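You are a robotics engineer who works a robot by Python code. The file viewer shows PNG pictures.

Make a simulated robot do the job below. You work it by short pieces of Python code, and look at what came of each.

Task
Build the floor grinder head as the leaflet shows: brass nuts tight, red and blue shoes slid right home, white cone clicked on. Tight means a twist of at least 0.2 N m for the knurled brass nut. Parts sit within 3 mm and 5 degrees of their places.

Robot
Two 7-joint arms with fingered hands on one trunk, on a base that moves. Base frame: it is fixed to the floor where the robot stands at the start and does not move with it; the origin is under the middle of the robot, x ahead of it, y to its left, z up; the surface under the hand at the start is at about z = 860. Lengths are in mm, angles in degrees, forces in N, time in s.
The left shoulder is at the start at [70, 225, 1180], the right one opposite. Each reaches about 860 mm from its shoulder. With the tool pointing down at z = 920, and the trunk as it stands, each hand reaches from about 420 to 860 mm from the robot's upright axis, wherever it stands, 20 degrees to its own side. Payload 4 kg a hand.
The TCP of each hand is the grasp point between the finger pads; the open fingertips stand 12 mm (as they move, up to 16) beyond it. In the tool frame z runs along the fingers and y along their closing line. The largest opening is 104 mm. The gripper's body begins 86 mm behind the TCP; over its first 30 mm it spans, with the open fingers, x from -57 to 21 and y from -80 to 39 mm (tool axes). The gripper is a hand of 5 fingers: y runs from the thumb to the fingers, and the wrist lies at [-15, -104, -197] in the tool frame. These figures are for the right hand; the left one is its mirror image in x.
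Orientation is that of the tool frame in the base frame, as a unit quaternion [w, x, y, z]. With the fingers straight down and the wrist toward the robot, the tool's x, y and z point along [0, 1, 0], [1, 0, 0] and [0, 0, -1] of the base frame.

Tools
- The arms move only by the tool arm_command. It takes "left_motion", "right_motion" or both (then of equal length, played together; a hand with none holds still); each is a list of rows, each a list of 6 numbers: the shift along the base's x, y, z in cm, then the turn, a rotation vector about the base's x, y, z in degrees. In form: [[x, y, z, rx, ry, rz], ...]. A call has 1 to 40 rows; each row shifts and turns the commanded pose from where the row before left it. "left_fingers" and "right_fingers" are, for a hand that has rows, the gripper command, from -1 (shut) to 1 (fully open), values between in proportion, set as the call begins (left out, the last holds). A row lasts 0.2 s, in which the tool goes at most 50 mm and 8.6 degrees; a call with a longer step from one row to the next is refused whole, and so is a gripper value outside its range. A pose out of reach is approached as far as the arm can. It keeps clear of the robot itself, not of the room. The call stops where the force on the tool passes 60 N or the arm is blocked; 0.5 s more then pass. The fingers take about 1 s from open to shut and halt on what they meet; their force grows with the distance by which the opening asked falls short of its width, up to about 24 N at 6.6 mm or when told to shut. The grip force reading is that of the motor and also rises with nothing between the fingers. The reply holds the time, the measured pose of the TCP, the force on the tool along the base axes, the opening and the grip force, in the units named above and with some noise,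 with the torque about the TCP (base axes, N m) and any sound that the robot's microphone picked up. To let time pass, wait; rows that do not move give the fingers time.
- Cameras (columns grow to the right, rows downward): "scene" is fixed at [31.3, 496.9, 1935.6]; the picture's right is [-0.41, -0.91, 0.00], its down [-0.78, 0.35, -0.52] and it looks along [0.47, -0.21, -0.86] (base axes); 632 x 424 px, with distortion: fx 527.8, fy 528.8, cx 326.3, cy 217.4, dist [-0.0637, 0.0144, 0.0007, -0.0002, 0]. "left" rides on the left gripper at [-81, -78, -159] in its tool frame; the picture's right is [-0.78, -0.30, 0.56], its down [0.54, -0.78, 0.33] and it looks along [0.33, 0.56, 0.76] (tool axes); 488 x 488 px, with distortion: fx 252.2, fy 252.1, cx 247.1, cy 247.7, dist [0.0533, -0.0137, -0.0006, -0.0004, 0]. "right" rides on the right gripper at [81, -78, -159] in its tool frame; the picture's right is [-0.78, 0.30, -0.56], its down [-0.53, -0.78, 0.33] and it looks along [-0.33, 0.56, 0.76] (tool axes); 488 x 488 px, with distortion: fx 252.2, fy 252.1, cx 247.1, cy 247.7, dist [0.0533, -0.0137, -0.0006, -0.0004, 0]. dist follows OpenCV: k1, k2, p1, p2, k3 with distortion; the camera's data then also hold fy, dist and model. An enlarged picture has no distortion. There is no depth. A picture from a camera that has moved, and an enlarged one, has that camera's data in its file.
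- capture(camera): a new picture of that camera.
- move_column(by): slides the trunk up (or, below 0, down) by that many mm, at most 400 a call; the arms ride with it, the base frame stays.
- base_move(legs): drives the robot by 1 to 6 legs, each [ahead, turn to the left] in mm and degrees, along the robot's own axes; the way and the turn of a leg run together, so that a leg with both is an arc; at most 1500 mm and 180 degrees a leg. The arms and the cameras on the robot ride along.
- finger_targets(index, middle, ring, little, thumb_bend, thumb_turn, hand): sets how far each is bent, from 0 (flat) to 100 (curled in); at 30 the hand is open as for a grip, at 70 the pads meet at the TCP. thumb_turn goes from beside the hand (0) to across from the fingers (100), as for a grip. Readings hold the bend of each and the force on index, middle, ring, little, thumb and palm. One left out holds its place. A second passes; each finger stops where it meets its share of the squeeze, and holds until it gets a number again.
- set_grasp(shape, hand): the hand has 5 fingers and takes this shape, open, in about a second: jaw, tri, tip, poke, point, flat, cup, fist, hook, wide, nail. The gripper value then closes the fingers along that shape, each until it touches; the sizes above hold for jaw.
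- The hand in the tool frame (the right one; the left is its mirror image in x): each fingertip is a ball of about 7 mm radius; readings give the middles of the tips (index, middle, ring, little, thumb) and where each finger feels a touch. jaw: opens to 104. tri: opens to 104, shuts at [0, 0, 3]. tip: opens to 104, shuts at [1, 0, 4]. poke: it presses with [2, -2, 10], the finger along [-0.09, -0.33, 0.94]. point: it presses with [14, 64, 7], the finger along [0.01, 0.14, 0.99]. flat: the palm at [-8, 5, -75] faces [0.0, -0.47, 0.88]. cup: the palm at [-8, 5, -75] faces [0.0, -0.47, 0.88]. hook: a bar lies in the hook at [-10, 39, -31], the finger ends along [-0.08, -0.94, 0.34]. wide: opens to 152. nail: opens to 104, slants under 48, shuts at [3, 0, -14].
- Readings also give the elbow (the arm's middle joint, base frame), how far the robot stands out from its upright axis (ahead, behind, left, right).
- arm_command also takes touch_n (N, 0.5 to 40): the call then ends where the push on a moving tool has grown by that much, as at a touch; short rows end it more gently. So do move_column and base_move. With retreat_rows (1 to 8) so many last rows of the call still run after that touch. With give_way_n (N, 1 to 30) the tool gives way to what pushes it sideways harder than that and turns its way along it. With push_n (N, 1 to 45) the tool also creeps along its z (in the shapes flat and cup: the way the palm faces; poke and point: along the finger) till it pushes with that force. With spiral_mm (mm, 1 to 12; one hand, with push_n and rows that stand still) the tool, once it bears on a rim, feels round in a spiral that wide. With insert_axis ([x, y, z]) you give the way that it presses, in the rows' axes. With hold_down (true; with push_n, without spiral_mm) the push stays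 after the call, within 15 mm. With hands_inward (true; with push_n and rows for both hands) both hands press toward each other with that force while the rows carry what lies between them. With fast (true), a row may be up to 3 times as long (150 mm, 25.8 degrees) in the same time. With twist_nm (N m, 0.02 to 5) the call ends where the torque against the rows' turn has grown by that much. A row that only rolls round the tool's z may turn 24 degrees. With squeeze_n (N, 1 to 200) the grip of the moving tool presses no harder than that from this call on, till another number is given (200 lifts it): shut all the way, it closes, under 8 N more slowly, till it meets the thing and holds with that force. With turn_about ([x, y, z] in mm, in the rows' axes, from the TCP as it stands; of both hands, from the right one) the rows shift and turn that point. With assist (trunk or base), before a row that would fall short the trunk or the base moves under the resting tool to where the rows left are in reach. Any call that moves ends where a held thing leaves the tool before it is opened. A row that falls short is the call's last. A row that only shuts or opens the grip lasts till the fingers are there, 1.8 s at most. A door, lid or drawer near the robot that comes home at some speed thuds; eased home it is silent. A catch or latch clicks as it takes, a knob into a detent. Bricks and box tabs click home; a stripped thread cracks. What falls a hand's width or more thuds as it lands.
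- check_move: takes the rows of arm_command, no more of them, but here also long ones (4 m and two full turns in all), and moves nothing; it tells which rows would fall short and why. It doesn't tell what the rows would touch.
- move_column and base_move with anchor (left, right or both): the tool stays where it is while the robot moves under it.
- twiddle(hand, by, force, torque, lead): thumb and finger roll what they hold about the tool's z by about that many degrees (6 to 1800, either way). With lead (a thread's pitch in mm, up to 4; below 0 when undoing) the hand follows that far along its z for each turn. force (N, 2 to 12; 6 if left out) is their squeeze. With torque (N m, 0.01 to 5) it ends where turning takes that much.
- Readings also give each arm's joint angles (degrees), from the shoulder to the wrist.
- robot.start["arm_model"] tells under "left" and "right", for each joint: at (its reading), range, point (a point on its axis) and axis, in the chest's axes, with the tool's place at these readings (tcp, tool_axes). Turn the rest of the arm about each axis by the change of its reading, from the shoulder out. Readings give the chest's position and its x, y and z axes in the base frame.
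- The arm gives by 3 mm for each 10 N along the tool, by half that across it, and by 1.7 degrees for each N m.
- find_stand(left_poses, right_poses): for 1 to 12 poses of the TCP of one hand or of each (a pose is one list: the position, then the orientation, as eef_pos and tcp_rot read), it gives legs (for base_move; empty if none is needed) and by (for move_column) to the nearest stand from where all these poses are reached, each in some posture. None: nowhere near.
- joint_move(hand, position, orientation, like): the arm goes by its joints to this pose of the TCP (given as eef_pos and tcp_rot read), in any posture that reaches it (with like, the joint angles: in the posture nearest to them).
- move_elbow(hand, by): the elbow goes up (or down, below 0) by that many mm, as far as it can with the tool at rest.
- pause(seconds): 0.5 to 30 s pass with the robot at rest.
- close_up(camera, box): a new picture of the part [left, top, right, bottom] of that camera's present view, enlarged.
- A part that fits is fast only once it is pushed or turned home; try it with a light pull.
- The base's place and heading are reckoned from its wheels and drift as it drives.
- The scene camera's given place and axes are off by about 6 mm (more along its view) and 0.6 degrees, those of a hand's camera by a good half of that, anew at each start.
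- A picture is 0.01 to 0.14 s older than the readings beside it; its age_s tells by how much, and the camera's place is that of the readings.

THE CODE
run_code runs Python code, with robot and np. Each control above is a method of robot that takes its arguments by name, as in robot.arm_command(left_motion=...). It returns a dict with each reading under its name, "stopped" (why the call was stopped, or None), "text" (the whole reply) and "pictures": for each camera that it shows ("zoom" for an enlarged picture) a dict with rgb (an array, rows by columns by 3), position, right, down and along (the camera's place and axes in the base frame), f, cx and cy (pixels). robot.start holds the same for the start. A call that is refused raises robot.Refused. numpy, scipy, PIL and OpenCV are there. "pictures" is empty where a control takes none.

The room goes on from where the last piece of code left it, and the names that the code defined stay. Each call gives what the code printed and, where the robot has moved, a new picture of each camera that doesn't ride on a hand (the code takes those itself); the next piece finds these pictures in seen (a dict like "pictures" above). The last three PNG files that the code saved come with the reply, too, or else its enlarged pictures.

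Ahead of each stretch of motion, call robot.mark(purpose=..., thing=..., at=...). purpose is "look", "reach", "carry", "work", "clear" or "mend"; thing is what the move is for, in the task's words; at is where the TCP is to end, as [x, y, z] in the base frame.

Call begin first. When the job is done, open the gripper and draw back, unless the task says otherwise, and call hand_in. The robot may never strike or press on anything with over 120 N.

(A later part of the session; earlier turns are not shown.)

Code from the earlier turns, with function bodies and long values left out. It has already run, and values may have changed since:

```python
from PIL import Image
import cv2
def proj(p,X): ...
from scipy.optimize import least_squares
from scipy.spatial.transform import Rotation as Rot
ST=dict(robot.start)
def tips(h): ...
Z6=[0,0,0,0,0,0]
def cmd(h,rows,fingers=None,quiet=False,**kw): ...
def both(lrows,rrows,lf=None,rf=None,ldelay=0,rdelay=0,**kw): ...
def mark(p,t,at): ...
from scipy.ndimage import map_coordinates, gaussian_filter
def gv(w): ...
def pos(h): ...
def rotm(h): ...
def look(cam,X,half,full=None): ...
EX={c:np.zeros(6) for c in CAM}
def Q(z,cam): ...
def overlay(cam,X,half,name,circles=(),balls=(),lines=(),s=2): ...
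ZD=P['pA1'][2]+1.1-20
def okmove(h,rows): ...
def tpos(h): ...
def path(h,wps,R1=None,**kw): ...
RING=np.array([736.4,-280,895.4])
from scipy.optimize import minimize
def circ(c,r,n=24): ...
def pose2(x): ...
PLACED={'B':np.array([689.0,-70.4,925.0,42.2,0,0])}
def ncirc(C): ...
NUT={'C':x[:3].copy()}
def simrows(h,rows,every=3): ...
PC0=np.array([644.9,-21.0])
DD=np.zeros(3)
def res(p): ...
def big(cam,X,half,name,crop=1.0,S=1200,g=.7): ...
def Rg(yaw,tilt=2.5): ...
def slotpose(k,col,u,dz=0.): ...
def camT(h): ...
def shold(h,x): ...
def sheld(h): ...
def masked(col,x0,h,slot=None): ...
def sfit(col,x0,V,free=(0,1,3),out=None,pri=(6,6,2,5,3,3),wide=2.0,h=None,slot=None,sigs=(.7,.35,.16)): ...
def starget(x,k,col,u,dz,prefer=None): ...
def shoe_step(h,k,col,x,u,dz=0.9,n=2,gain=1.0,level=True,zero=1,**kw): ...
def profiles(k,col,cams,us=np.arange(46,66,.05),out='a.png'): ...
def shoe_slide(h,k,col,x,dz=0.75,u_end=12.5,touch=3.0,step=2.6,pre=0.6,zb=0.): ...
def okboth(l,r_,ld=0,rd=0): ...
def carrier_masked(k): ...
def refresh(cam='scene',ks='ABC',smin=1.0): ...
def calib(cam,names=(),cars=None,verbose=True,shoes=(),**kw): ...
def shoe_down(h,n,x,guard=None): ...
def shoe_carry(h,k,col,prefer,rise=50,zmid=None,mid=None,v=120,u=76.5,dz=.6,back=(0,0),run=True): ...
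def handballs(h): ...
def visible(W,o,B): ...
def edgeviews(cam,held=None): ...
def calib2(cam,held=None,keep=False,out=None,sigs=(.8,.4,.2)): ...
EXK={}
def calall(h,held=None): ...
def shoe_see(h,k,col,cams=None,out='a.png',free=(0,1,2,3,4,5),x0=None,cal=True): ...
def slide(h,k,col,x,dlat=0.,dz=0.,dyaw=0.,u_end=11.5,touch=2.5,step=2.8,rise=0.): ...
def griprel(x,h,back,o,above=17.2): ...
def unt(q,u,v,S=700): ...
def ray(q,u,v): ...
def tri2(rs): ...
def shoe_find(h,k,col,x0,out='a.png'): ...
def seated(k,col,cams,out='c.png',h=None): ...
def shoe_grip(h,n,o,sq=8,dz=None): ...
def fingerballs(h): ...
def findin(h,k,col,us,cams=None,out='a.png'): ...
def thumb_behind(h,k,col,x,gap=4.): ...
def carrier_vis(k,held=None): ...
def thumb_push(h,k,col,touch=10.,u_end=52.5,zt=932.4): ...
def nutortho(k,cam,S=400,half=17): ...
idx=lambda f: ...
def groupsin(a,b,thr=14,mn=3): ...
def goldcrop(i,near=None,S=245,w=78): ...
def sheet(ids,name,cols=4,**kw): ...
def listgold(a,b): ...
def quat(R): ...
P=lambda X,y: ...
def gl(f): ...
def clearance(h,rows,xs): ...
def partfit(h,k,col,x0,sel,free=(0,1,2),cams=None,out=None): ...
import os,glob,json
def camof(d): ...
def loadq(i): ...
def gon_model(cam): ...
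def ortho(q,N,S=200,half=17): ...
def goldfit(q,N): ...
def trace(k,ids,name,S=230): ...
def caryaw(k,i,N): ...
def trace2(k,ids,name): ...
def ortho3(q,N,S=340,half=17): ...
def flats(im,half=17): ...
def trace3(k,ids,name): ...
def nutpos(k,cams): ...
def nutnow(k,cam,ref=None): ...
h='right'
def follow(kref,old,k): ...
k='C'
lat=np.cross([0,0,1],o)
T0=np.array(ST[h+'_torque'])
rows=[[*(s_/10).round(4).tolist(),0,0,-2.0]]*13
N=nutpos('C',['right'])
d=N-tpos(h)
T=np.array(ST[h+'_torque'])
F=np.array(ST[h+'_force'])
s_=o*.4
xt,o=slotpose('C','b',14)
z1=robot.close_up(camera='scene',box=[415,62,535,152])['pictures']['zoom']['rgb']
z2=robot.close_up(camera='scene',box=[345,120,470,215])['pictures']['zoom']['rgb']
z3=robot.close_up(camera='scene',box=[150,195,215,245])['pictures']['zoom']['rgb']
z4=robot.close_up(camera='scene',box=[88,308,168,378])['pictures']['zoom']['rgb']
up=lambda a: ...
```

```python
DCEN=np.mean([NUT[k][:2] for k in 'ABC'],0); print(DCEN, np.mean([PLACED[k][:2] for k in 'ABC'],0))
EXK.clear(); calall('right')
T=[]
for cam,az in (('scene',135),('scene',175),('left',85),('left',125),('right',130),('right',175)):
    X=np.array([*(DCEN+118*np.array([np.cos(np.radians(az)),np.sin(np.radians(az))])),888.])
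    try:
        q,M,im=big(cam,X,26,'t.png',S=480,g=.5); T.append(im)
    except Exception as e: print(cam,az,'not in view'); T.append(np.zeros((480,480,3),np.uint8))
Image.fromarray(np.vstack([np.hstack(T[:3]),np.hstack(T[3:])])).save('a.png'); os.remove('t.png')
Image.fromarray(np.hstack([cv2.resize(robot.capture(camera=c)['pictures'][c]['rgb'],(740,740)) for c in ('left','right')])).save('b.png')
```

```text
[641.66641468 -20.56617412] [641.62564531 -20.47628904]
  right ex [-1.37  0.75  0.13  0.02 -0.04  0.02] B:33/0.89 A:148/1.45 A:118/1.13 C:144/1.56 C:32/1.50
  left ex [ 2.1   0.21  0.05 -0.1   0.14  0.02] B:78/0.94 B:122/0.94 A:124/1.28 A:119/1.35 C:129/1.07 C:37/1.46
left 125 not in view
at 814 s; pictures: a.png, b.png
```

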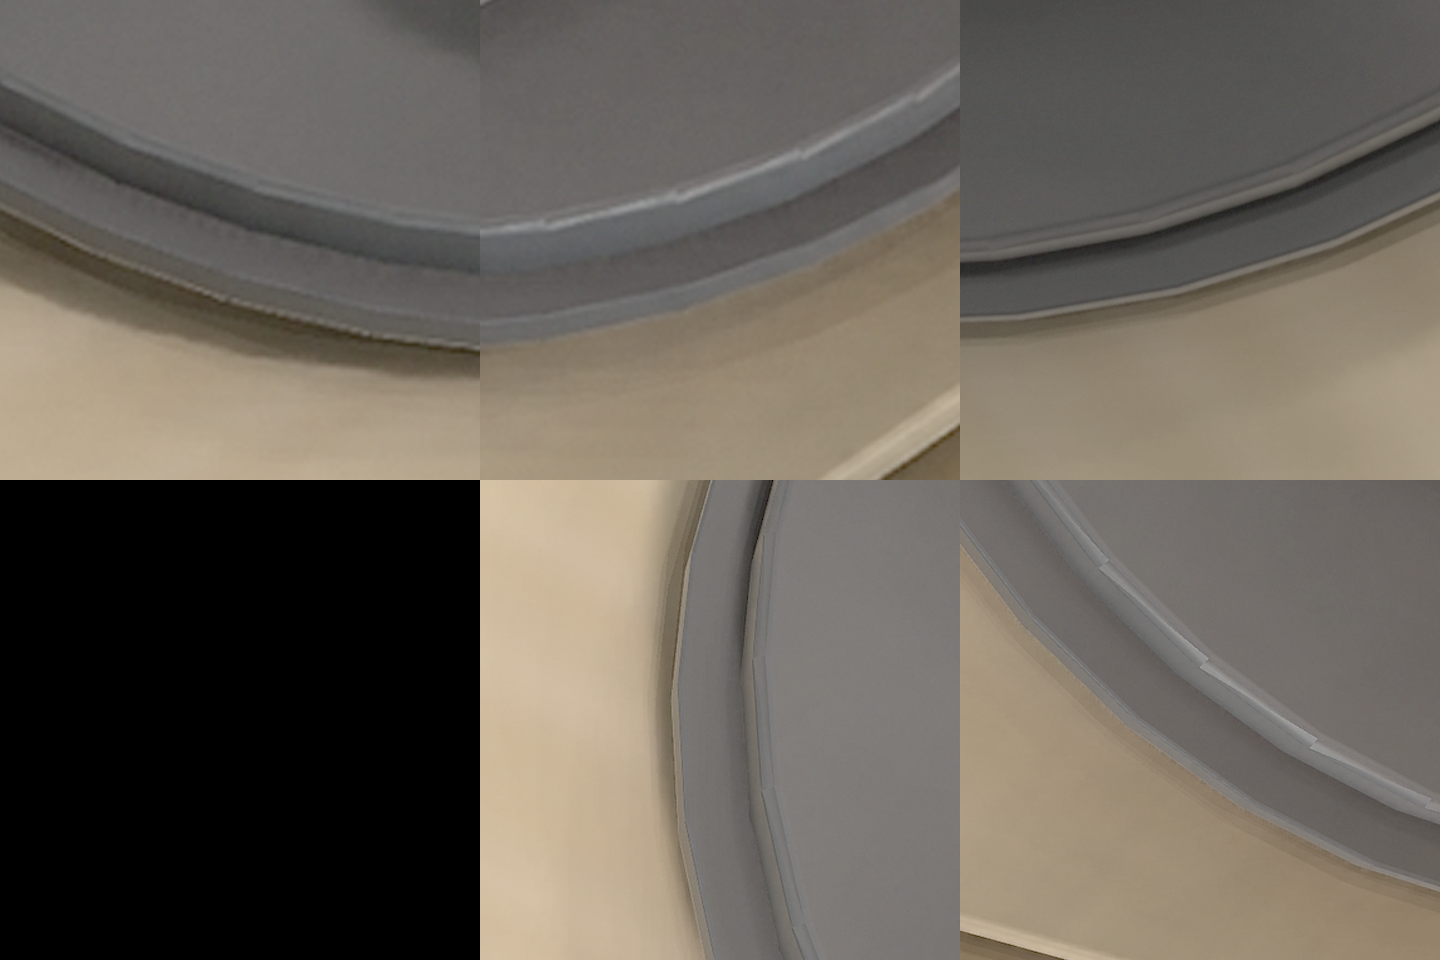

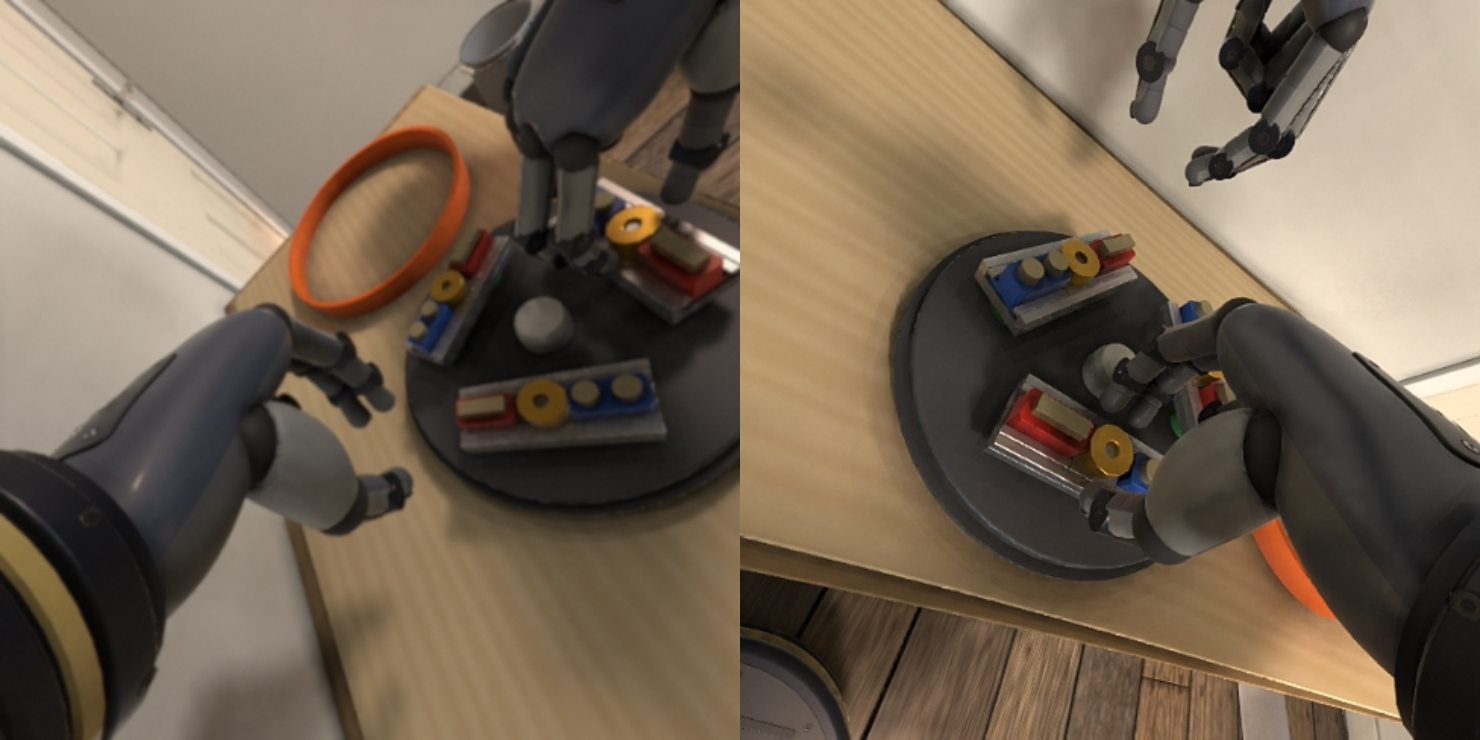

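```python
from scipy.ndimage import gaussian_filter1d
from scipy.signal import find_peaks
def rimprof(cam,C,az,z0=890.,r0=104,r1=134,span=7,half=24,thr=.25):
    e=lambda a:np.stack([np.cos(np.radians(a)),np.sin(np.radians(a)),0*a],-1)
    X=np.array([*C,z0])+118*e(np.array(float(az))); z=look(cam,X,half)
    if z is None: return None
    q=Q(z,cam); rr=np.arange(r0,r1,.05); aa=az+np.linspace(-span,span,41); W=np.array([*C,z0])+rr[None,:,None]*e(aa)[:,None,:]; uv=proj(q,W.reshape(-1,3))
    P_=np.stack([map_coordinates(np.sqrt(q['rgb'][...,j].astype(float)+3),[uv[:,1],uv[:,0]],order=1) for j in range(3)],-1).reshape(len(aa),len(rr),3).mean(0)
    G=np.linalg.norm(gaussian_filter1d(P_,4,axis=0,order=1),axis=1)*20; pk,_=find_peaks(G,height=thr,prominence=thr*.5)
    d=q['position']-X; slope=d@e(np.array(float(az)))/d[2]
    return rr,P_,[(round(rr[i],2),round(G[i],1)) for i in pk],slope
import matplotlib
matplotlib.use('Agg'); import matplotlib.pyplot as plt
fig,ax=plt.subplots(4,2,figsize=(14,10)); 
for j,(cam,az) in enumerate((('scene',140),('right',140),('scene',180),('right',180),('scene',90),('left',90),('scene',50),('left',50))):
    r_=rimprof(cam,DCEN,az)
    if r_ is None: continue
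    print(cam,az,'slope %.3f'%r_[3],r_[2]); a_=ax.flat[j]; a_.plot(r_[0],r_[1]); a_.set_title('%s %d'%(cam,az)); a_.grid()
plt.tight_layout(); plt.savefig('a.png',dpi=100)
```

```text
Traceback (most recent call last):
  File "code264", line 12, in <module>
    import matplotlib
ModuleNotFoundError: No module named 'matplotlib'
at 814 s; pictures: none, as the robot has not moved
```

```python
S_=[]
for cam,az in (('scene',140),('right',140),('scene',180),('right',180),('scene',90),('left',90),('scene',50),('left',50),('scene',10),('left',10)):
    r_=rimprof(cam,DCEN,az)
    if r_ is None: continue
    print(cam,az,'slope %.3f'%r_[3],[(float(a),float(b)) for a,b in r_[2]])
    p=r_[1]; p=np.clip((p-4)/7,0,1)*255; s=np.repeat(np.repeat(p[None],70,0),2,1).astype(np.uint8).copy()
    for R in range(104,134): cv2.line(s,((R-104)*40,0),((R-104)*40,8 if R%5 else 18),(255,255,0),1)
    cv2.putText(s,'%s %d'%(cam,az),(3,60),0,.6,(0,255,255),1); S_.append(s)
Image.fromarray(np.vstack(S_)).save('a.png')
```

```text
scene 140 slope 0.652 [(109.95, 0.5), (110.75, 1.0), (111.45, 0.8), (112.45, 3.4), (116.65, 0.8), (117.6, 2.8), (123.05, 0.7), (123.85, 1.8), (126.35, 1.7), (127.2, 5.7), (128.05, 1.0), (129.2, 1.0), (131.55, 2.3), (133.15, 1.8)]
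right 140 slope 0.220 [(112.45, 0.4), (113.15, 1.3), (113.65, 0.3), (114.35, 1.9), (115.85, 2.3), (116.5, 0.8), (118.05, 0.9), (121.8, 0.6), (122.45, 2.0), (123.65, 2.7), (127.5, 0.3)]
scene 180 slope 0.477 [(111.95, 3.3), (112.95, 3.8), (116.9, 2.7), (117.85, 0.4), (122.65, 3.2), (125.25, 0.8), (128.45, 0.7), (132.95, 0.7)]
right 180 slope 0.201 [(112.45, 2.3), (113.4, 3.8), (114.05, 3.7), (116.0, 4.1), (117.8, 0.7), (121.75, 3.2), (122.65, 1.8), (123.45, 1.0), (124.55, 1.2)]
scene 90 slope 0.375 [(111.75, 0.9), (112.65, 1.2), (113.5, 1.8), (115.6, 0.9), (116.3, 0.3), (117.0, 3.0), (117.9, 1.0), (122.2, 0.8), (123.0, 3.4), (125.2, 1.4), (126.7, 1.4), (128.55, 0.7), (129.85, 0.6), (131.8, 1.3), (133.2, 0.5)]
left 90 slope 0.128 [(113.3, 1.1), (113.95, 2.0), (114.55, 0.7), (115.05, 2.8), (116.05, 9.0), (116.85, 3.2), (117.95, 2.7), (120.7, 0.3), (121.45, 0.8), (122.0, 6.4), (122.6, 6.9), (123.35, 3.6), (124.6, 3.3), (128.15, 0.3), (132.95, 0.6)]
scene 50 slope -0.118 [(114.35, 0.7), (115.2, 1.3), (116.15, 4.5), (117.2, 0.6), (119.6, 0.8), (121.1, 3.9), (123.35, 0.9), (124.95, 0.6), (128.4, 0.9)]
left 50 slope 0.030 [(113.55, 1.0), (114.25, 1.9), (115.6, 9.9), (116.65, 2.7), (118.3, 2.4), (120.95, 1.1), (121.45, 1.1), (121.85, 1.5), (122.5, 3.8), (124.3, 2.5)]
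scene 10 slope -0.608 [(104.8, 0.4), (109.0, 0.6), (109.7, 0.6), (116.75, 1.4), (117.4, 1.4), (118.15, 5.6), (119.05, 6.4), (123.85, 0.6), (128.0, 0.5)]
left 10 slope -0.291 [(115.05, 1.7), (115.85, 1.5), (116.6, 6.4), (118.45, 1.7), (120.0, 3.1), (121.25, 1.4), (123.8, 1.4), (131.8, 0.5)]
at 814 s; pictures: a.png
```

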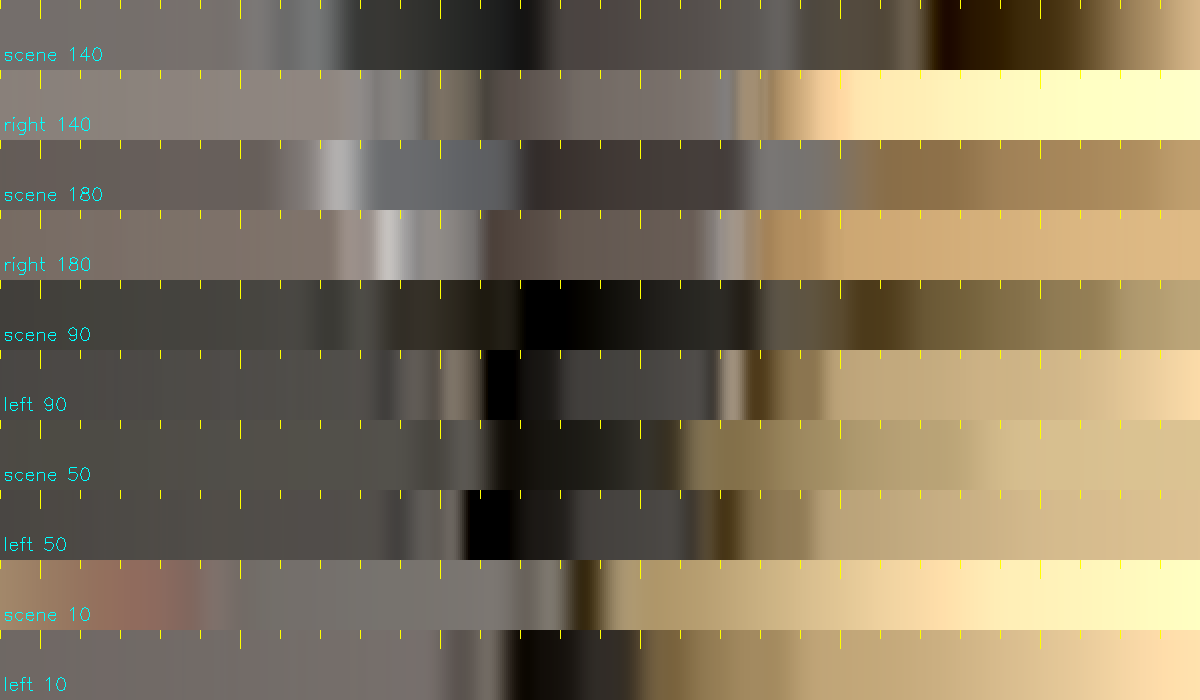

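```python
def mkring(Ro=121.,Ri=116.,H=26.,n=240,bottom=True):
    def model(cam):
        E=[circ([0,0,0],Ro,n),circ([0,0,0],Ri,n)]
        if bottom:
            c,t=circ([0,0,-H],Ro,n); u=c[:,:2]/Ro; s=((cam[:2]-c[:,:2])*u).sum(1)/(cam[2]+H); k=s*H>2.5; E.append((c[k],t[k]))
            c,t=circ([0,0,-H],Ri,n); s=-((cam[:2]-c[:,:2])*u).sum(1)/(cam[2]+H); k=s*H>2.5; E.append((c[k],t[k]))
        return np.vstack([e[0] for e in E]),np.vstack([e[1] for e in E])
    return model
def ringviews(x,cams,azs=range(0,360,45),half=52):
    V=[]
    for c in cams:
        if c=='scene':
            for a in (45,135,225,315):
                z=look(c,x[:3]+85*np.array([np.cos(np.radians(a)),np.sin(np.radians(a)),0])-[0,0,8],75)
                if z is not None: V.append(dict(Q(z,c),az=a,span=45,cam=c))
        else:
            for a in azs:
                z=look(c,x[:3]+113*np.array([np.cos(np.radians(a)),np.sin(np.radians(a)),0])-[0,0,10],half)
                if z is not None: V.append(dict(Q(z,c),az=a,span=22.5,cam=c))
    return V
def orange(rgb):
    f=rgb.astype(np.float32)+8; return (f[...,0]-f[...,2]*.5-f[...,1]*.5)/f.sum(2)
def ringfit(x0,V,Ro=121.,Ri=116.,H=26.,free=(0,1,2,4,5),pri=(8,8,4,1,2,2),sigs=(1.5,.6,.25),size=False,out=None,bottom=True):
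    x=np.array([*x0,Ro,Ri,H],float); fr=list(free)+([6,7,8] if size else []); pr=np.array([*pri,1,1,2]); xi=x.copy()
    th=np.radians(np.arange(0,360,1.)); U=np.stack([np.cos(th),np.sin(th),0*th],1); Tn=np.stack([-np.sin(th),np.cos(th),0*th],1)
    def pts(x,idx,kind):
        R=np.array([x[6],x[7],x[6],x[7]])[kind]; z=np.array([0,0,-x[8],-x[8]])[kind]
        return (U[idx]*R[:,None]+z[:,None]*[0,0,1])@pose2(x[:6]).T+x[:3]
    for sg in sigs:
        D=[]
        for q in V:
            cam=pose2(x[:6]).T@(q['position']-x[:3]); sel=np.where(np.abs((np.degrees(th)+x[3]-q['az']+180)%360-180)<=q['span'])[0]
            s=((cam[:2]-U[sel,:2]*118)*U[sel,:2]).sum(1)/(cam[2]+x[8])*x[8]; I=[sel,sel]+([sel[s>2.5],sel[s<-2.5]] if bottom else [])
            idx=np.concatenate(I); kind=np.concatenate([np.full(len(a),j) for j,a in enumerate(I)]); W=pts(x,idx,kind); uv=proj(q,W); Hh,Ww=q['rgb'].shape[:2]
            pxmm=q['f']/((W.mean(0)-q['position'])@q['along']); k=(uv[:,0]>8)&(uv[:,0]<Ww-8)&(uv[:,1]>8)&(uv[:,1]<Hh-8)
            om=cv2.dilate((orange(q['rgb'])>.27).astype(np.uint8),np.ones((int(2*(sg*2+.6)*pxmm)|1,)*2,np.uint8))
            k[k]=om[uv[k,1].astype(int),uv[k,0].astype(int)]>0
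            if k.sum()<10: continue
            idx,kind,W=idx[k],kind[k],W[k]; s_=max(.8,sg*pxmm); f=np.sqrt(q['rgb'].astype(np.float32)+5)
            gx=gaussian_filter(f,(s_,s_,0),order=(0,1,0))*s_; gy=gaussian_filter(f,(s_,s_,0),order=(1,0,0))*s_
            t2=proj(q,W+.2*Tn[idx]@pose2(x[:6]).T)-proj(q,W); t2/=np.linalg.norm(t2,axis=1,keepdims=True); D.append((q,idx,kind,gx,gy,np.stack([-t2[:,1],t2[:,0]],1)))
        def parts(xx):
            S=[]
            for q,idx,kind,gx,gy,n in D:
                uv=proj(q,pts(xx,idx,kind)); co=[uv[:,1],uv[:,0]]
                v=np.stack([map_coordinates(gx[...,j],co,order=1)*n[:,0]+map_coordinates(gy[...,j],co,order=1)*n[:,1] for j in range(3)],1); S.append(np.sqrt(np.linalg.norm(v,axis=1)+.02))
            return S
        def sc(y):
            xx=x.copy(); xx[fr]=y; return -sum(s.sum() for s in parts(xx))+(((xx-xi)/pr)**2).sum()
        y0=x[fr]; st=np.array([1,1,1,.5,.5,.5,.5,.5,1])[fr]
        x[fr]=minimize(sc,y0,method='Nelder-Mead',options=dict(initial_simplex=np.vstack([y0,y0+np.diag(st*sg*1.2)]),xatol=.01,fatol=.02,maxiter=1500)).x
    S=parts(x); info={}
    for d,s in zip(D,S): info.setdefault(d[0]['cam'],[]).append(s)
    print('ring',x.round(2),{c:'%d/%.2f'%(len(np.concatenate(s)),np.concatenate(s).mean()) for c,s in info.items()})
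    if out:
        T=[]
        for q,idx,kind,*_ in D:
            im=q['rgb'].copy()
            for u,v in proj(q,pts(x,idx,kind)): cv2.circle(im,(int(round(u)),int(round(v))),1,(0,255,255),-1)
            s=370/max(im.shape[:2]); im=cv2.resize(im,None,fx=s,fy=s,interpolation=cv2.INTER_AREA); T.append(np.pad(im,((0,370-im.shape[0]),(0,370-im.shape[1]),(0,0))))
        T=T[:16]
        while len(T)%4: T.append(np.zeros_like(T[0]))
        Image.fromarray(np.vstack([np.hstack(T[j:j+4]) for j in range(0,len(T),4)])).save(out)
    return x
xr0=np.array([733,-281,895.5,0,0,0.]); V=ringviews(xr0,['scene','left','right'])
xr=ringfit(xr0,V,free=(0,1,2),size=True,out='a.png',sigs=(2.5,1.2,.6,.25))
xs_=ringfit(xr[:6],[q for q in V if q['cam']=='scene'],free=(0,1),size=True,sigs=(.6,.25))
```

```text
ring [ 735.97 -278.21  898.1     0.      0.      0.    117.58  117.52   30.44] {'scene': '702/0.71', 'left': '937/0.60', 'right': '53/0.27'}
ring [ 735.6  -278.26  898.1     0.      0.      0.    120.07  117.38   27.11] {'scene': '594/0.63'}
at 814 s; pictures: a.png
```

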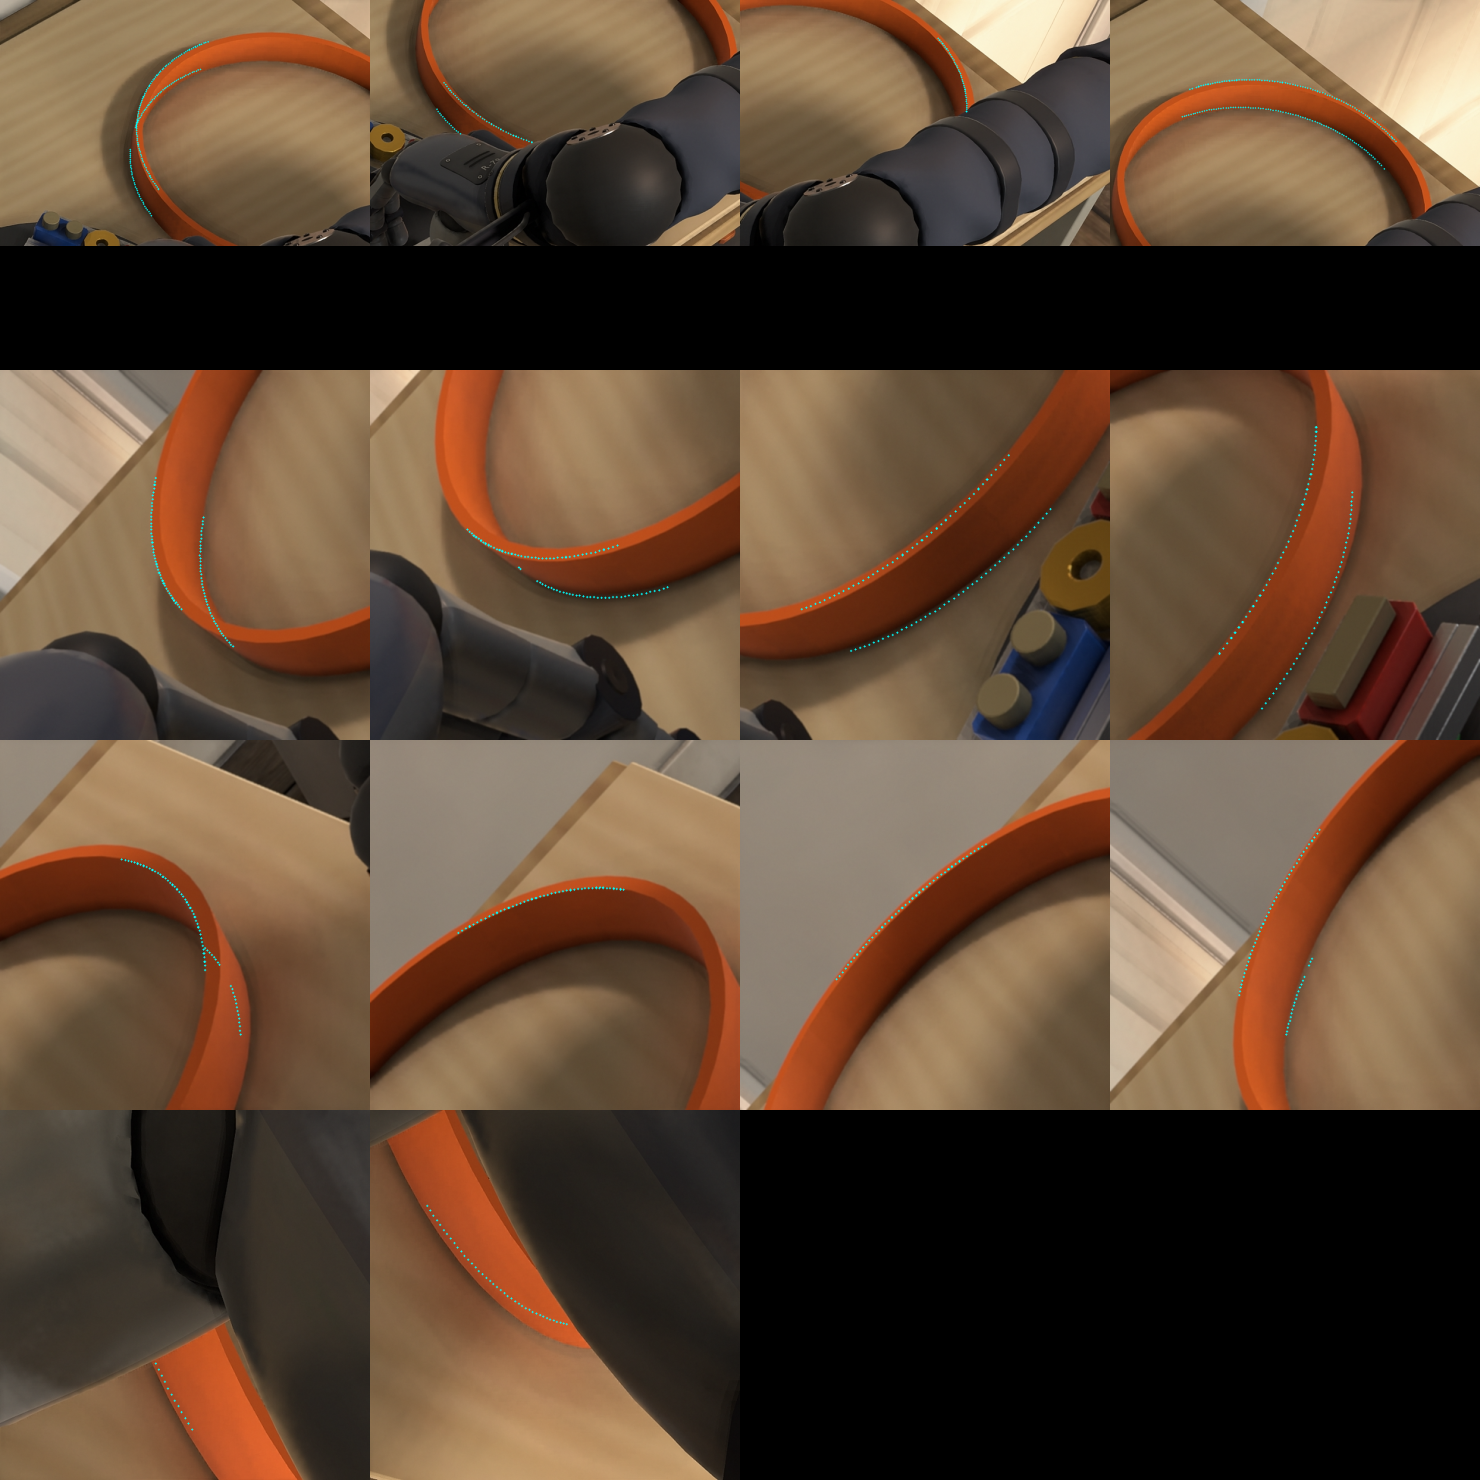

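```python
def ringfit(x0,V,Ro=121.,Ri=116.,H=26.,free=(0,1,2,4,5),pri=(8,8,4,1,2,2),wins=(7,2.5,1.2),size=False,out=None,hide=(),quiet=False):
    x=np.array([*x0[:6],Ro,Ri,H],float); fr=list(free)+([6,7,8] if size else []); pr=np.array([*pri,1,1,2]); xi=x.copy()
    th=np.radians(np.arange(0,360,1.5)); U=np.stack([np.cos(th),np.sin(th),0*th],1); Tn=np.stack([-np.sin(th),np.cos(th),0*th],1)
    def pts(x,idx,kind):
        R=np.array([x[6],x[7],x[6],x[7]])[kind]; z=np.array([0,0,-x[8],-x[8]])[kind]
        return (U[idx]*R[:,None]+z[:,None]*[0,0,1])@pose2(x[:6]).T+x[:3]
    for q in V:
        if 'org' not in q:
            f=q['rgb'].astype(np.float32); q['org']=gaussian_filter(f[...,0]-1.35*f[...,1],.6); q['orn']=gaussian_filter(orange(q['rgb']),.6)
    for win in wins:
        D=[]
        for q in V:
            cam=pose2(x[:6]).T@(q['position']-x[:3]); sel=np.where(np.abs((np.degrees(th)+x[3]-q['az']+180)%360-180)<=q['span'])[0]
            s=((cam[:2]-U[sel,:2]*118)*U[sel,:2]).sum(1); idx=np.concatenate([sel,sel]); kind=np.concatenate([np.where(s>0,2,0),np.where(s>0,1,3)]); sg=np.r_[np.ones(len(sel)),-np.ones(len(sel))]
            W=pts(x,idx,kind); uv=proj(q,W); t2=proj(q,W+.2*Tn[idx]@pose2(x[:6]).T)-uv; t2/=np.linalg.norm(t2,axis=1,keepdims=True); n=np.stack([-t2[:,1],t2[:,0]],1)
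            n*=np.sign((n*(proj(q,W+U[idx]*sg[:,None])-uv)).sum(1))[:,None]
            pxmm=q['f']/((W.mean(0)-q['position'])@q['along']); t=np.arange(-win*pxmm-3,win*pxmm+3,.25); Pp=uv[:,None]+t[None,:,None]*n[:,None]; Hh,Ww=q['rgb'].shape[:2]
            k=(Pp[...,0].min(1)>2)&(Pp[...,0].max(1)<Ww-3)&(Pp[...,1].min(1)>2)&(Pp[...,1].max(1)<Hh-3)
            if len(hide): k&=visible(W,q['position'],hide)
            pf=map_coordinates(q['org'],[Pp[...,1],Pp[...,0]],order=1); po=map_coordinates(q['orn'],[Pp[...,1],Pp[...,0]],order=1)
            g=-gaussian_filter1d(pf,3,axis=1,order=1); g[:,:10]=0; g[:,-10:]=0; j=g.argmax(1); ar=np.arange(len(j))
            k&=(po[ar,np.maximum(j-10,0)]>.3)&(po[ar,np.minimum(j+10,len(t)-1)]<.33)&(g[ar,j]>.5)
            if k.sum()>=4: D.append((q,idx[k],kind[k],Pp[ar,j][k],n[k],pxmm))
        def parts(xx): return [((proj(q,pts(xx,idx,kind))-m)*n).sum(1)/pxmm for q,idx,kind,m,n,pxmm in D]
        def res(y):
            xx=x.copy(); xx[fr]=y; return np.concatenate([np.concatenate(parts(xx))/(.12*max(1,win/1.2)),((xx-xi)/pr)[fr]])
        x[fr]=least_squares(res,x[fr],loss='cauchy').x
    S=parts(x); info={}
    for d,s in zip(D,S): info.setdefault(d[0]['cam'],[]).append(s)
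    if not quiet: print('ring',x.round(2),{c:'%d/%.2f'%(len(np.concatenate(s)),np.median(np.abs(np.concatenate(s)))) for c,s in info.items()})
    if out:
        T=[]
        for q,idx,kind,*_ in D:
            im=q['rgb'].copy()
            for kk in (0,1):
                for u,v in proj(q,pts(x,np.arange(len(th)),np.full(len(th),kk))): cv2.circle(im,(int(round(u)),int(round(v))),1,(255,255,255),-1)
            for u,v in proj(q,pts(x,idx,kind)): cv2.circle(im,(int(round(u)),int(round(v))),2,(0,255,255),-1)
            s=370/max(im.shape[:2]); im=cv2.resize(im,None,fx=s,fy=s,interpolation=cv2.INTER_AREA); T.append(np.pad(im,((0,370-im.shape[0]),(0,370-im.shape[1]),(0,0))))
        T=T[:16]
        while len(T)%4: T.append(np.zeros_like(T[0]))
        Image.fromarray(np.vstack([np.hstack(T[j:j+4]) for j in range(0,len(T),4)])).save(out)
    return x
for q in V: q.pop('org',None)
xr=ringfit(xr0,V,free=(0,1,2),size=True,out='a.png')
Vs=[q for q in V if q['cam']=='scene']; Vl=[q for q in V if q['cam']=='left']
ringfit([*xr[:2],895.5,0,0,0],Vs,free=(0,1),size=True); ringfit([*xr[:2],895.5,0,0,0],Vl,free=(0,1),size=True); ringfit([*xr[:2],895.5,0,0,0],Vl,free=(0,1,2),size=True);
```

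```text
ring [ 733.25 -279.24  897.41    0.      0.      0.    120.96  115.42   25.74] {'scene': '313/0.66', 'left': '471/0.10', 'right': '50/0.96'}
ring [ 733.61 -280.34  895.5     0.      0.      0.    121.03  115.51   25.87] {'scene': '312/0.09'}
ring [ 733.95 -282.46  895.5     0.      0.      0.    121.85  116.45   26.08] {'left': '470/0.10'}
ring [ 733.56 -280.39  896.8     0.      0.      0.    121.24  115.86   25.95] {'left': '470/0.09'}
at 814 s; pictures: a.png
```

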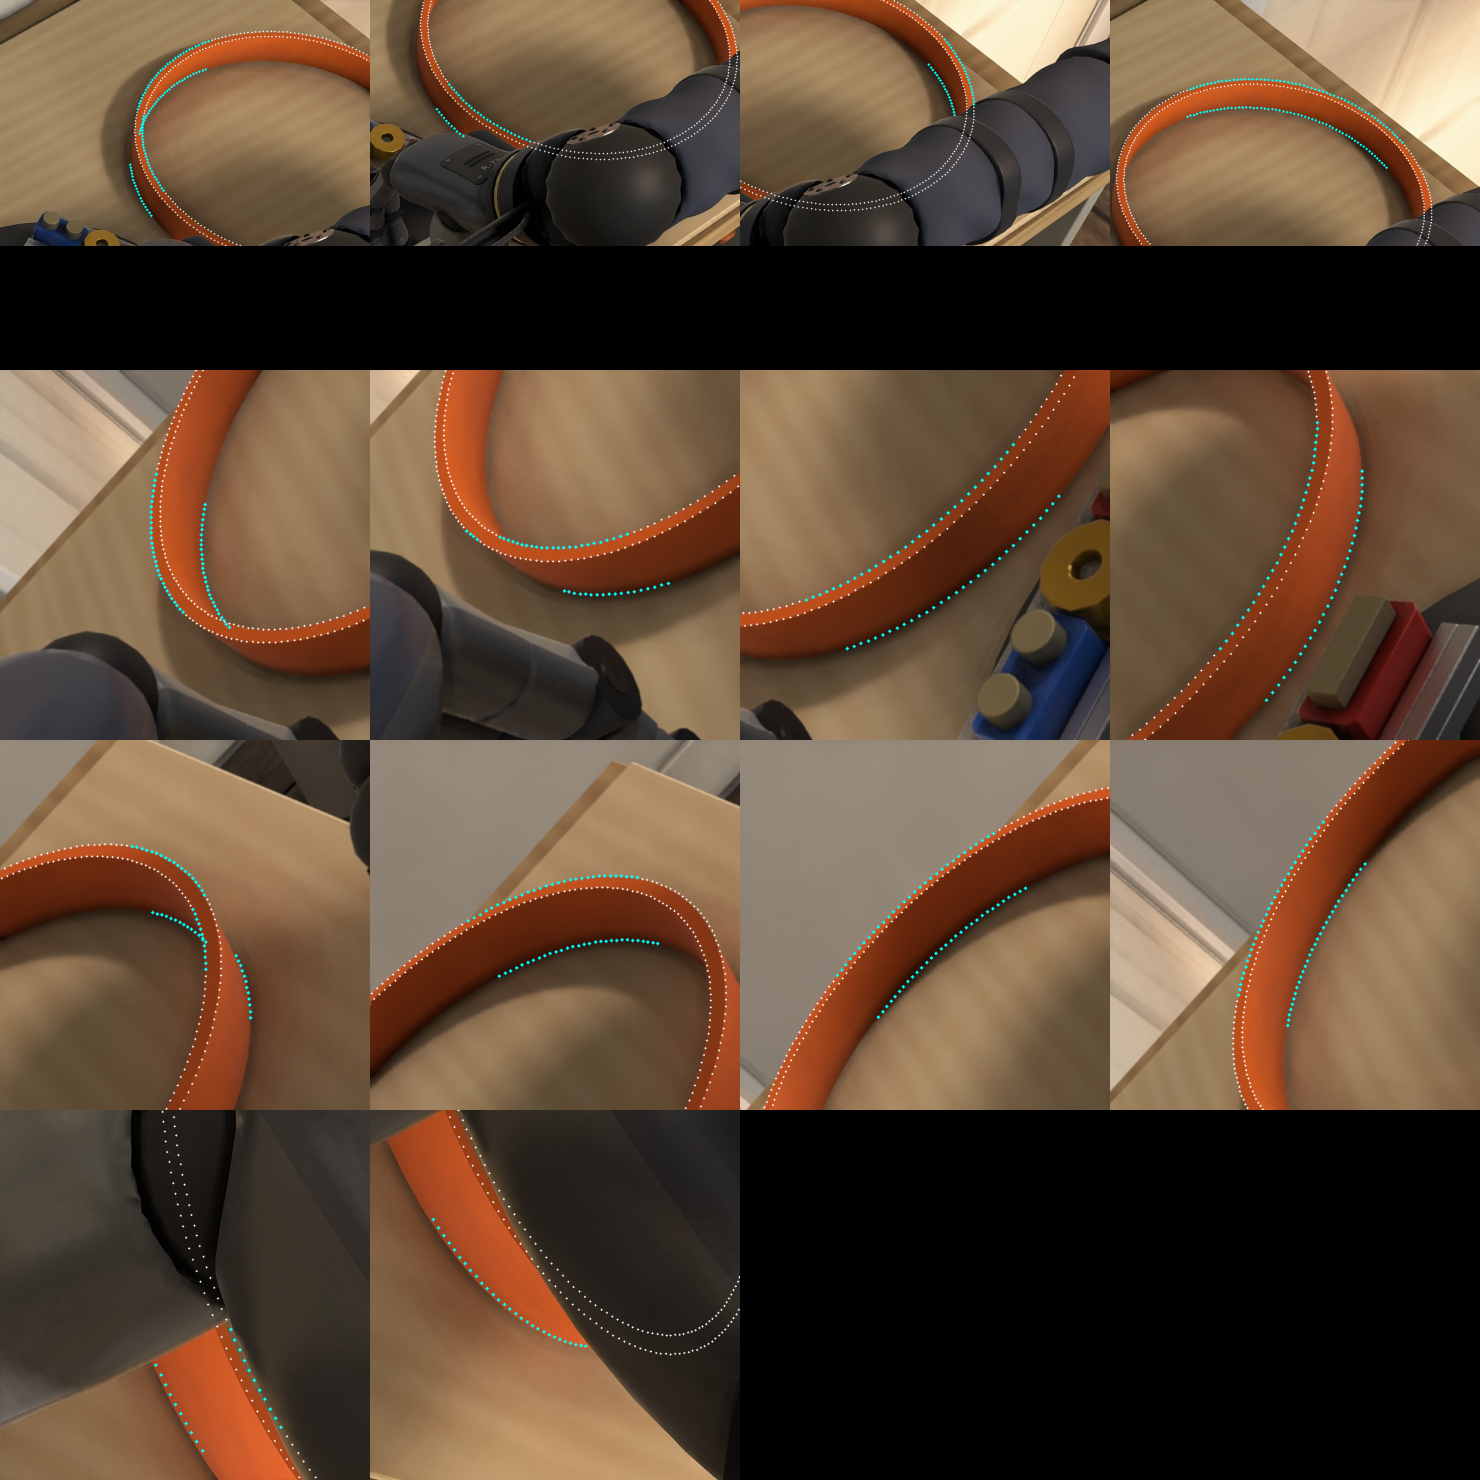

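```python
RNG=dict(Ro=121.1,Ri=115.7,H=25.9); RC0=np.array([733.6,-280.3,895.7]); RM=118.4
def ev(a): return np.array([np.cos(np.radians(a)),np.sin(np.radians(a)),0])
def rgrip(C,az,tl=12.,tr=3.):
    RL=Rg(az-180,tl); RR=Rg(az,tr)
    return (C+RM*ev(az)-[0,0,6.2]-RL@[0,-1,3.5],RL),(C-RM*ev(az)-[0,0,5.2]-RR@[0,-1,3.5],RR)
def seqR(h,poses):
    p=tpos(h); R=rotm(h); rows=[]
    for X,R1 in poses:
        rows.append([*((X-p)/10).round(3).tolist(),*Rot.from_matrix(R1@R.T).as_rotvec(degrees=True).round(2).tolist()]); p=X;R=R1
    return rows
DT=np.array([*DCEN,912.3]); up_=np.array([0,0,1.])
for az in (78,82,86,90,94):
    G=[rgrip(RC0+up_*95,az),rgrip(RC0,az),rgrip(RC0+up_*86,az),rgrip((RC0+DT)/2*[1,1,0]+up_*984,(az+68)/2),rgrip(DT+up_*70,68),rgrip(DT,68)]
    l=seqR('left',[(tpos('left')+[0,0,1],rotm('left'))]+[g[0] for g in G]); r_=seqR('right',[(tpos('right')+[20,-100,55],Rg(30))]+[g[1] for g in G])
    print(az,robot.check_move(left_motion=l,right_motion=r_)['text'][:330])
    if az==86: simrows('left',l,1); simrows('right',r_,1)
```

```text
78 left hand would fall short: row 2, 3, 4, 5 (row 2: the arm is stretched; short by 67.0 mm and 6.0 degrees; another posture of the arm reaches the last pose; with assist the robot looks for a place from which the rows are in reach)
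left fingertips at the last pose, as now bent (base frame): [[670.0, 71.0, 910.0], [686.0, 66.0, 91
82 left hand would fall short: row 2, 3, 4 (row 2: the arm would meet the robot's body; short by 42.0 mm and 3.0 degrees; another posture of the arm reaches the last pose; with assist the robot looks for a place from which the rows are in reach)
left fingertips at the last pose, as now bent (base frame): [[670.0, 71.0, 910.0], [686
86 left hand would fall short: row 2, 3, 4 (row 2: the arm is stretched; short by 9.0 mm and 0.0 degrees; another posture of the arm reaches the last pose; with assist the robot looks for a place from which the rows are in reach)
left fingertips at the last pose, as now bent (base frame): [[670.0, 71.0, 910.0], [686.0, 66.0, 910.0]
0 [ 87  15 -81  57 114 -71 -55] elbow [ 492.  327. 1161.]
1 [ 87 -26 -74   4 120 -73 -76] elbow [ 485.  121. 1161.]
2 [ 79 -29 -71  -2 116 -69 -86] elbow [ 483.  141. 1101.]
3 [ 86 -25 -71   7 116 -72 -75] elbow [ 487.  130. 1152.]
4 [ 81   5 -73  48 117 -76 -70] elbow [ 500.  271. 1128.]
5 [ 78  20 -71  59 121 -88 -79] elbow [ 477.  358. 1120.]
6 [ 73  19 -73  55 119 -85 -85] elbow [ 472.  351. 1088.]
0 [ 81  64 -78 133  62 -68  48] elbow [ 398. -486. 1156.]
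1 [  68   53  -40   49  100 -104  -84] elbow [ 435. -450. 1114.]
2 [ 59  51 -41  46 100 -96 -92] elbow [ 429. -443. 1078.]
3 [  67   53  -40   49  100 -103  -85] elbow [ 434. -450. 1110.]
4 [ 47  60 -30  94 101 -85 -49] elbow [ 374. -481. 1070.]
5 [ 46  56 -37 120  85 -74 -12] elbow [ 388. -465. 1053.]
6 [ 37  56 -40 118  79 -66 -17] elbow [ 367. -467. 1030.]
90 every row is in reach
left fingertips at the last pose, as now bent (base frame): [[670.0, 71.0, 910.0], [686.0, 66.0, 910.0], [716.0, 96.0, 962.0], [727.0, 95.0, 968.0], [694.0, 109.0, 902.0]]
right fingertips at the last pose, as now bent (base frame): [[599.0, -105.0, 909.0], [616.0, -110.0, 908.0], [618.0, -148.0, 970.0], [6
94 every row is in reach
left fingertips at the last pose, as now bent (base frame): [[670.0, 71.0, 910.0], [686.0, 66.0, 910.0], [716.0, 96.0, 962.0], [727.0, 95.0, 968.0], [694.0, 109.0, 902.0]]
right fingertips at the last pose, as now bent (base frame): [[599.0, -105.0, 909.0], [616.0, -110.0, 908.0], [618.0, -148.0, 970.0], [6
at 814 s; pictures: scene
```

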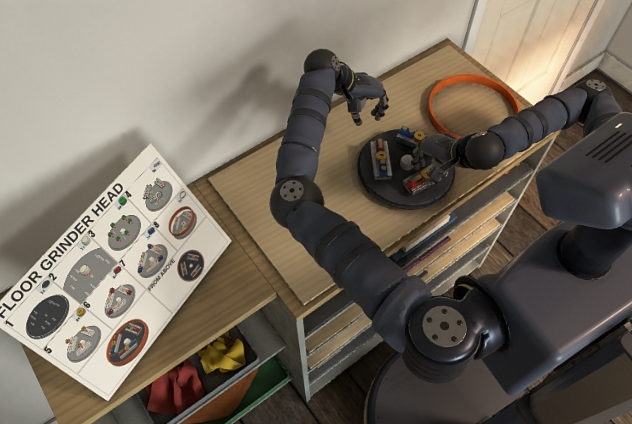

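```python
import io,contextlib
def qsim(h,rows):
    out=[]; fine=[]
    for r_ in rows:
        n=max(1,int(np.linalg.norm(r_[:3])/2)+1,int(np.linalg.norm(r_[3:])/6)+1); fine.append([list(np.array(r_)/n)]*n)
    acc=[]
    for f in fine:
        acc+=f
        with contextlib.redirect_stdout(io.StringIO()): out.append(simrows(h,acc,1000).round().astype(int))
    return out
def rgrip(C,az,tl=12.,tr=2.,bl=0.,br=0.,yl=0.,yr=0.):
    RL=Rg(az-180+yl,tl); RR=Rg(az+yr,tr)
    RL=Rot.from_rotvec(-ev(az)*bl,degrees=True).as_matrix()@RL; RR=Rot.from_rotvec(-ev(az)*br,degrees=True).as_matrix()@RR
    return (C+RM*ev(az)-[0,0,6.2]-RL@[0,-1,3.5],RL),(C-RM*ev(az)-[0,0,5.2]-RR@[0,-1,3.5],RR)
for az,kw in ((94,{}),(98,{}),(96,dict(bl=3,br=3)),(96,dict(bl=3,br=3,yl=3,yr=-3)),(98,dict(bl=3,br=4,yl=3,yr=-4,tr=0)),(100,dict(bl=3,br=4,yl=3,yr=-4,tr=0))):
    G=[rgrip(RC0+up_*40,az,**kw),rgrip(RC0,az,**kw)]
    l=seqR('left',[(tpos('left')+[0,0,1],rotm('left'))]+[g[0] for g in G]); r_=seqR('right',[(tpos('right')+[20,-100,55],Rg(30))]+[g[1] for g in G])
    print(az,kw,robot.check_move(left_motion=l,right_motion=r_)['text'].split('\n')[0][:80],'L',qsim('left',l)[-1],'R',qsim('right',r_)[-1],'zL',G[1][0][1][:,2].round(2),'zR',G[1][1][1][:,2].round(2))
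```

```text
94 {} every row is in reach L [ 75 -11 -81  37 112 -53 -58] R [  76   46  -75   28  118  -96 -108] zL [ 0.01 -0.21 -0.98] zR [-0.    0.03 -1.  ]
98 {} every row is in reach L [ 75  -7 -84  47 108 -47 -48] R [  80   33  -77    2  114 -104 -122] zL [ 0.03 -0.21 -0.98] zR [-0.    0.03 -1.  ]
96 {'bl': 3, 'br': 3} every row is in reach L [ 75  -7 -84  47 107 -47 -51] R [  76   47  -74   30  118  -95 -110] zL [ 0.07 -0.2  -0.98] zR [ 0.05  0.04 -1.  ]
96 {'bl': 3, 'br': 3, 'yl': 3, 'yr': -3} every row is in reach L [ 75  -6 -85  50 105 -43 -46] R [  75   49  -74   34  119  -92 -106] zL [ 0.08 -0.2  -0.98] zR [ 0.05  0.04 -1.  ]
98 {'bl': 3, 'br': 4, 'yl': 3, 'yr': -4, 'tr': 0} every row is in reach L [ 76  -5 -87  53 103 -41 -40] R [  75   49  -74   35  118  -91 -107] zL [ 0.09 -0.2  -0.98] zR [ 0.07  0.01 -1.  ]
100 {'bl': 3, 'br': 4, 'yl': 3, 'yr': -4, 'tr': 0} every row is in reach L [ 76  -4 -89  57 100 -39 -34] R [  76   46  -74   30  117  -93 -110] zL [ 0.1  -0.19 -0.98] zR [ 0.07  0.01 -1.  ]
at 814 s; pictures: scene
```

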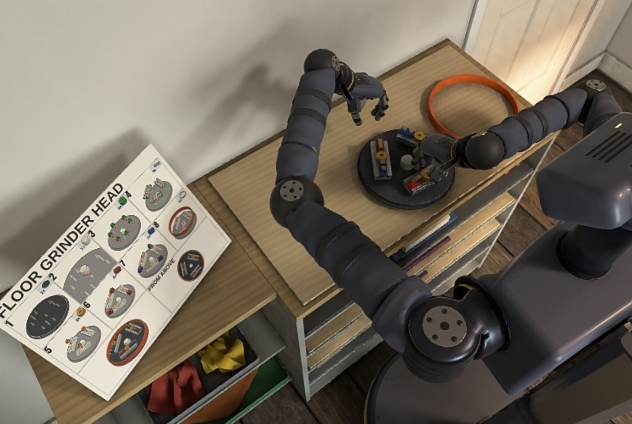

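```python
GK=dict(tl=12.,tr=1.5,bl=3.,br=4.,yl=2.,yr=-3.); AZ0=94.
(XL,RL),(XR,RR)=rgrip(RC0,AZ0,**GK)
pl=tpos('left'); pr=tpos('right')
rrows=path('right',[pr+[0,0,28],pr+[25,-70,58],XR+[-22,70,85],XR+[0,0,36],XR+[0,0,1]],RR,v=135,rfrac=(.1,.82))
lrows=path('left',[(pl+XL)/2*[1,1,0]+[0,0,990],XL+[0,3,42],XL+[0,0,1]],RL,v=95,rfrac=(0,.75))
dl=len(rrows)-len(lrows); print(len(lrows),len(rrows),XL.round(1),XR.round(1)); okboth(lrows,rrows,dl,0)
clearance('left',lrows,np.array([*pl,0,0,0])); clearance('right',rrows,np.array([*(pr+[0,0,20]),0,0,0]))
mark('reach','orange ring',XR)
r=both(lrows+[Z6],rrows+[Z6],lf=gv(27),rf=gv(27),ldelay=dl)
```

```text
14 19 [ 725.2 -162.5  893.1] [ 741.6 -397.5  894. ]
47Ashoe 45Ashoe 44Ashoe 41Bshoe 41Bshoe 34Bshoe 32Bshoe 41Bnut 48Bcar 53Bcar 54Bcar 55Bcar 56Bcar 59Bcar
12Cnut 18Cshoe 25Cshoe 34Cshoe 41Cshoe 46Bshoe 47Bshoe 55Bshoe 82Bshoe 115Bcar 149Bcar 181Bcar 207Bcar 234Bcar 256Bcar 266Bcar 266Bcar 266Bcar 267Bcar
t 819.3 stopped None
  left [ 724.  -163.7  893.9] yaw -84.8 z [ 0.07  -0.204] F [0.1, -0.7, -0.1] T [0.01, -0.02, -0.02] w 26.6 ff [0.0, 0.0, 0.0, 0.1, 0.0, 0.0] q [ 75  -8 -83  44 108 -48 -53]
  right [ 742.8 -397.7  895.4] yaw 91.0 z [0.07 0.03] F [0.2, 0.2, 0.5] T [0.02, 0.02, 0.01] w 27.4 ff [0.1, 0.0, 0.1, 0.0, 0.0, 0.0] q [  72   52  -69   41  117  -89 -102]
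at 819 s; pictures: scene
```

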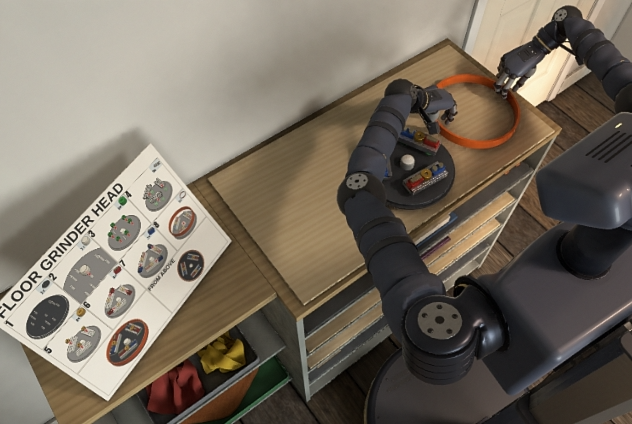

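```python
EX['left']=np.zeros(6); EX['right']=np.zeros(6); EXK.clear()
HB=handballs('left')+handballs('right')
xr=ringfit([*RC0,0,0,0],ringviews(RC0,['scene']),free=(0,1),hide=HB,**RNG)
REL={}
for h in ('left','right'):
    Vh=ringviews(RC0,[h]); x=ringfit([*RC0,0,0,0],Vh,free=(0,1,2,4,5),pri=(5,5,4,1,.3,.3),hide=HB,out='a.png' if h=='left' else 'b.png',**RNG)
    Pp=tpos(h)+rotm(h)@[0,-1,3.5]; L=pose2(x[:6]).T@(Pp-x[:3]); REL[h]=L
    T=(tips(h)-pos(h)+tpos(h)-x[:3])@pose2(x[:6])
    print(h,'pinch radius %.2f z %.2f az %.1f'%(np.hypot(*L[:2]),L[2],np.degrees(np.arctan2(L[1],L[0]))),'tips r',np.hypot(T[:,0],T[:,1])[[0,1,4]].round(1),'z',T[[0,1,4],2].round(1))
```

```text
ring [ 733.24 -280.22  895.7     0.      0.      0.    121.1   115.7    25.9 ] {'scene': '337/0.10'}
ring [ 732.42 -279.63  896.29    0.     -0.07    0.07  121.1   115.7    25.9 ] {'left': '282/0.04'}
left pinch radius 116.48 z -6.15 az 94.1 tips r [ 96.2  96.7 136.2] z [ -3.   -1.8 -10.9]
ring [ 734.01 -278.98  896.22    0.     -0.05    0.04  121.1   115.7    25.9 ] {'right': '312/0.05'}
right pinch radius 119.96 z -4.27 az -85.7 tips r [ 98.6  99.6 140. ] z [-4.  -2.9 -3.9]
at 819 s; pictures: a.png, b.png
```

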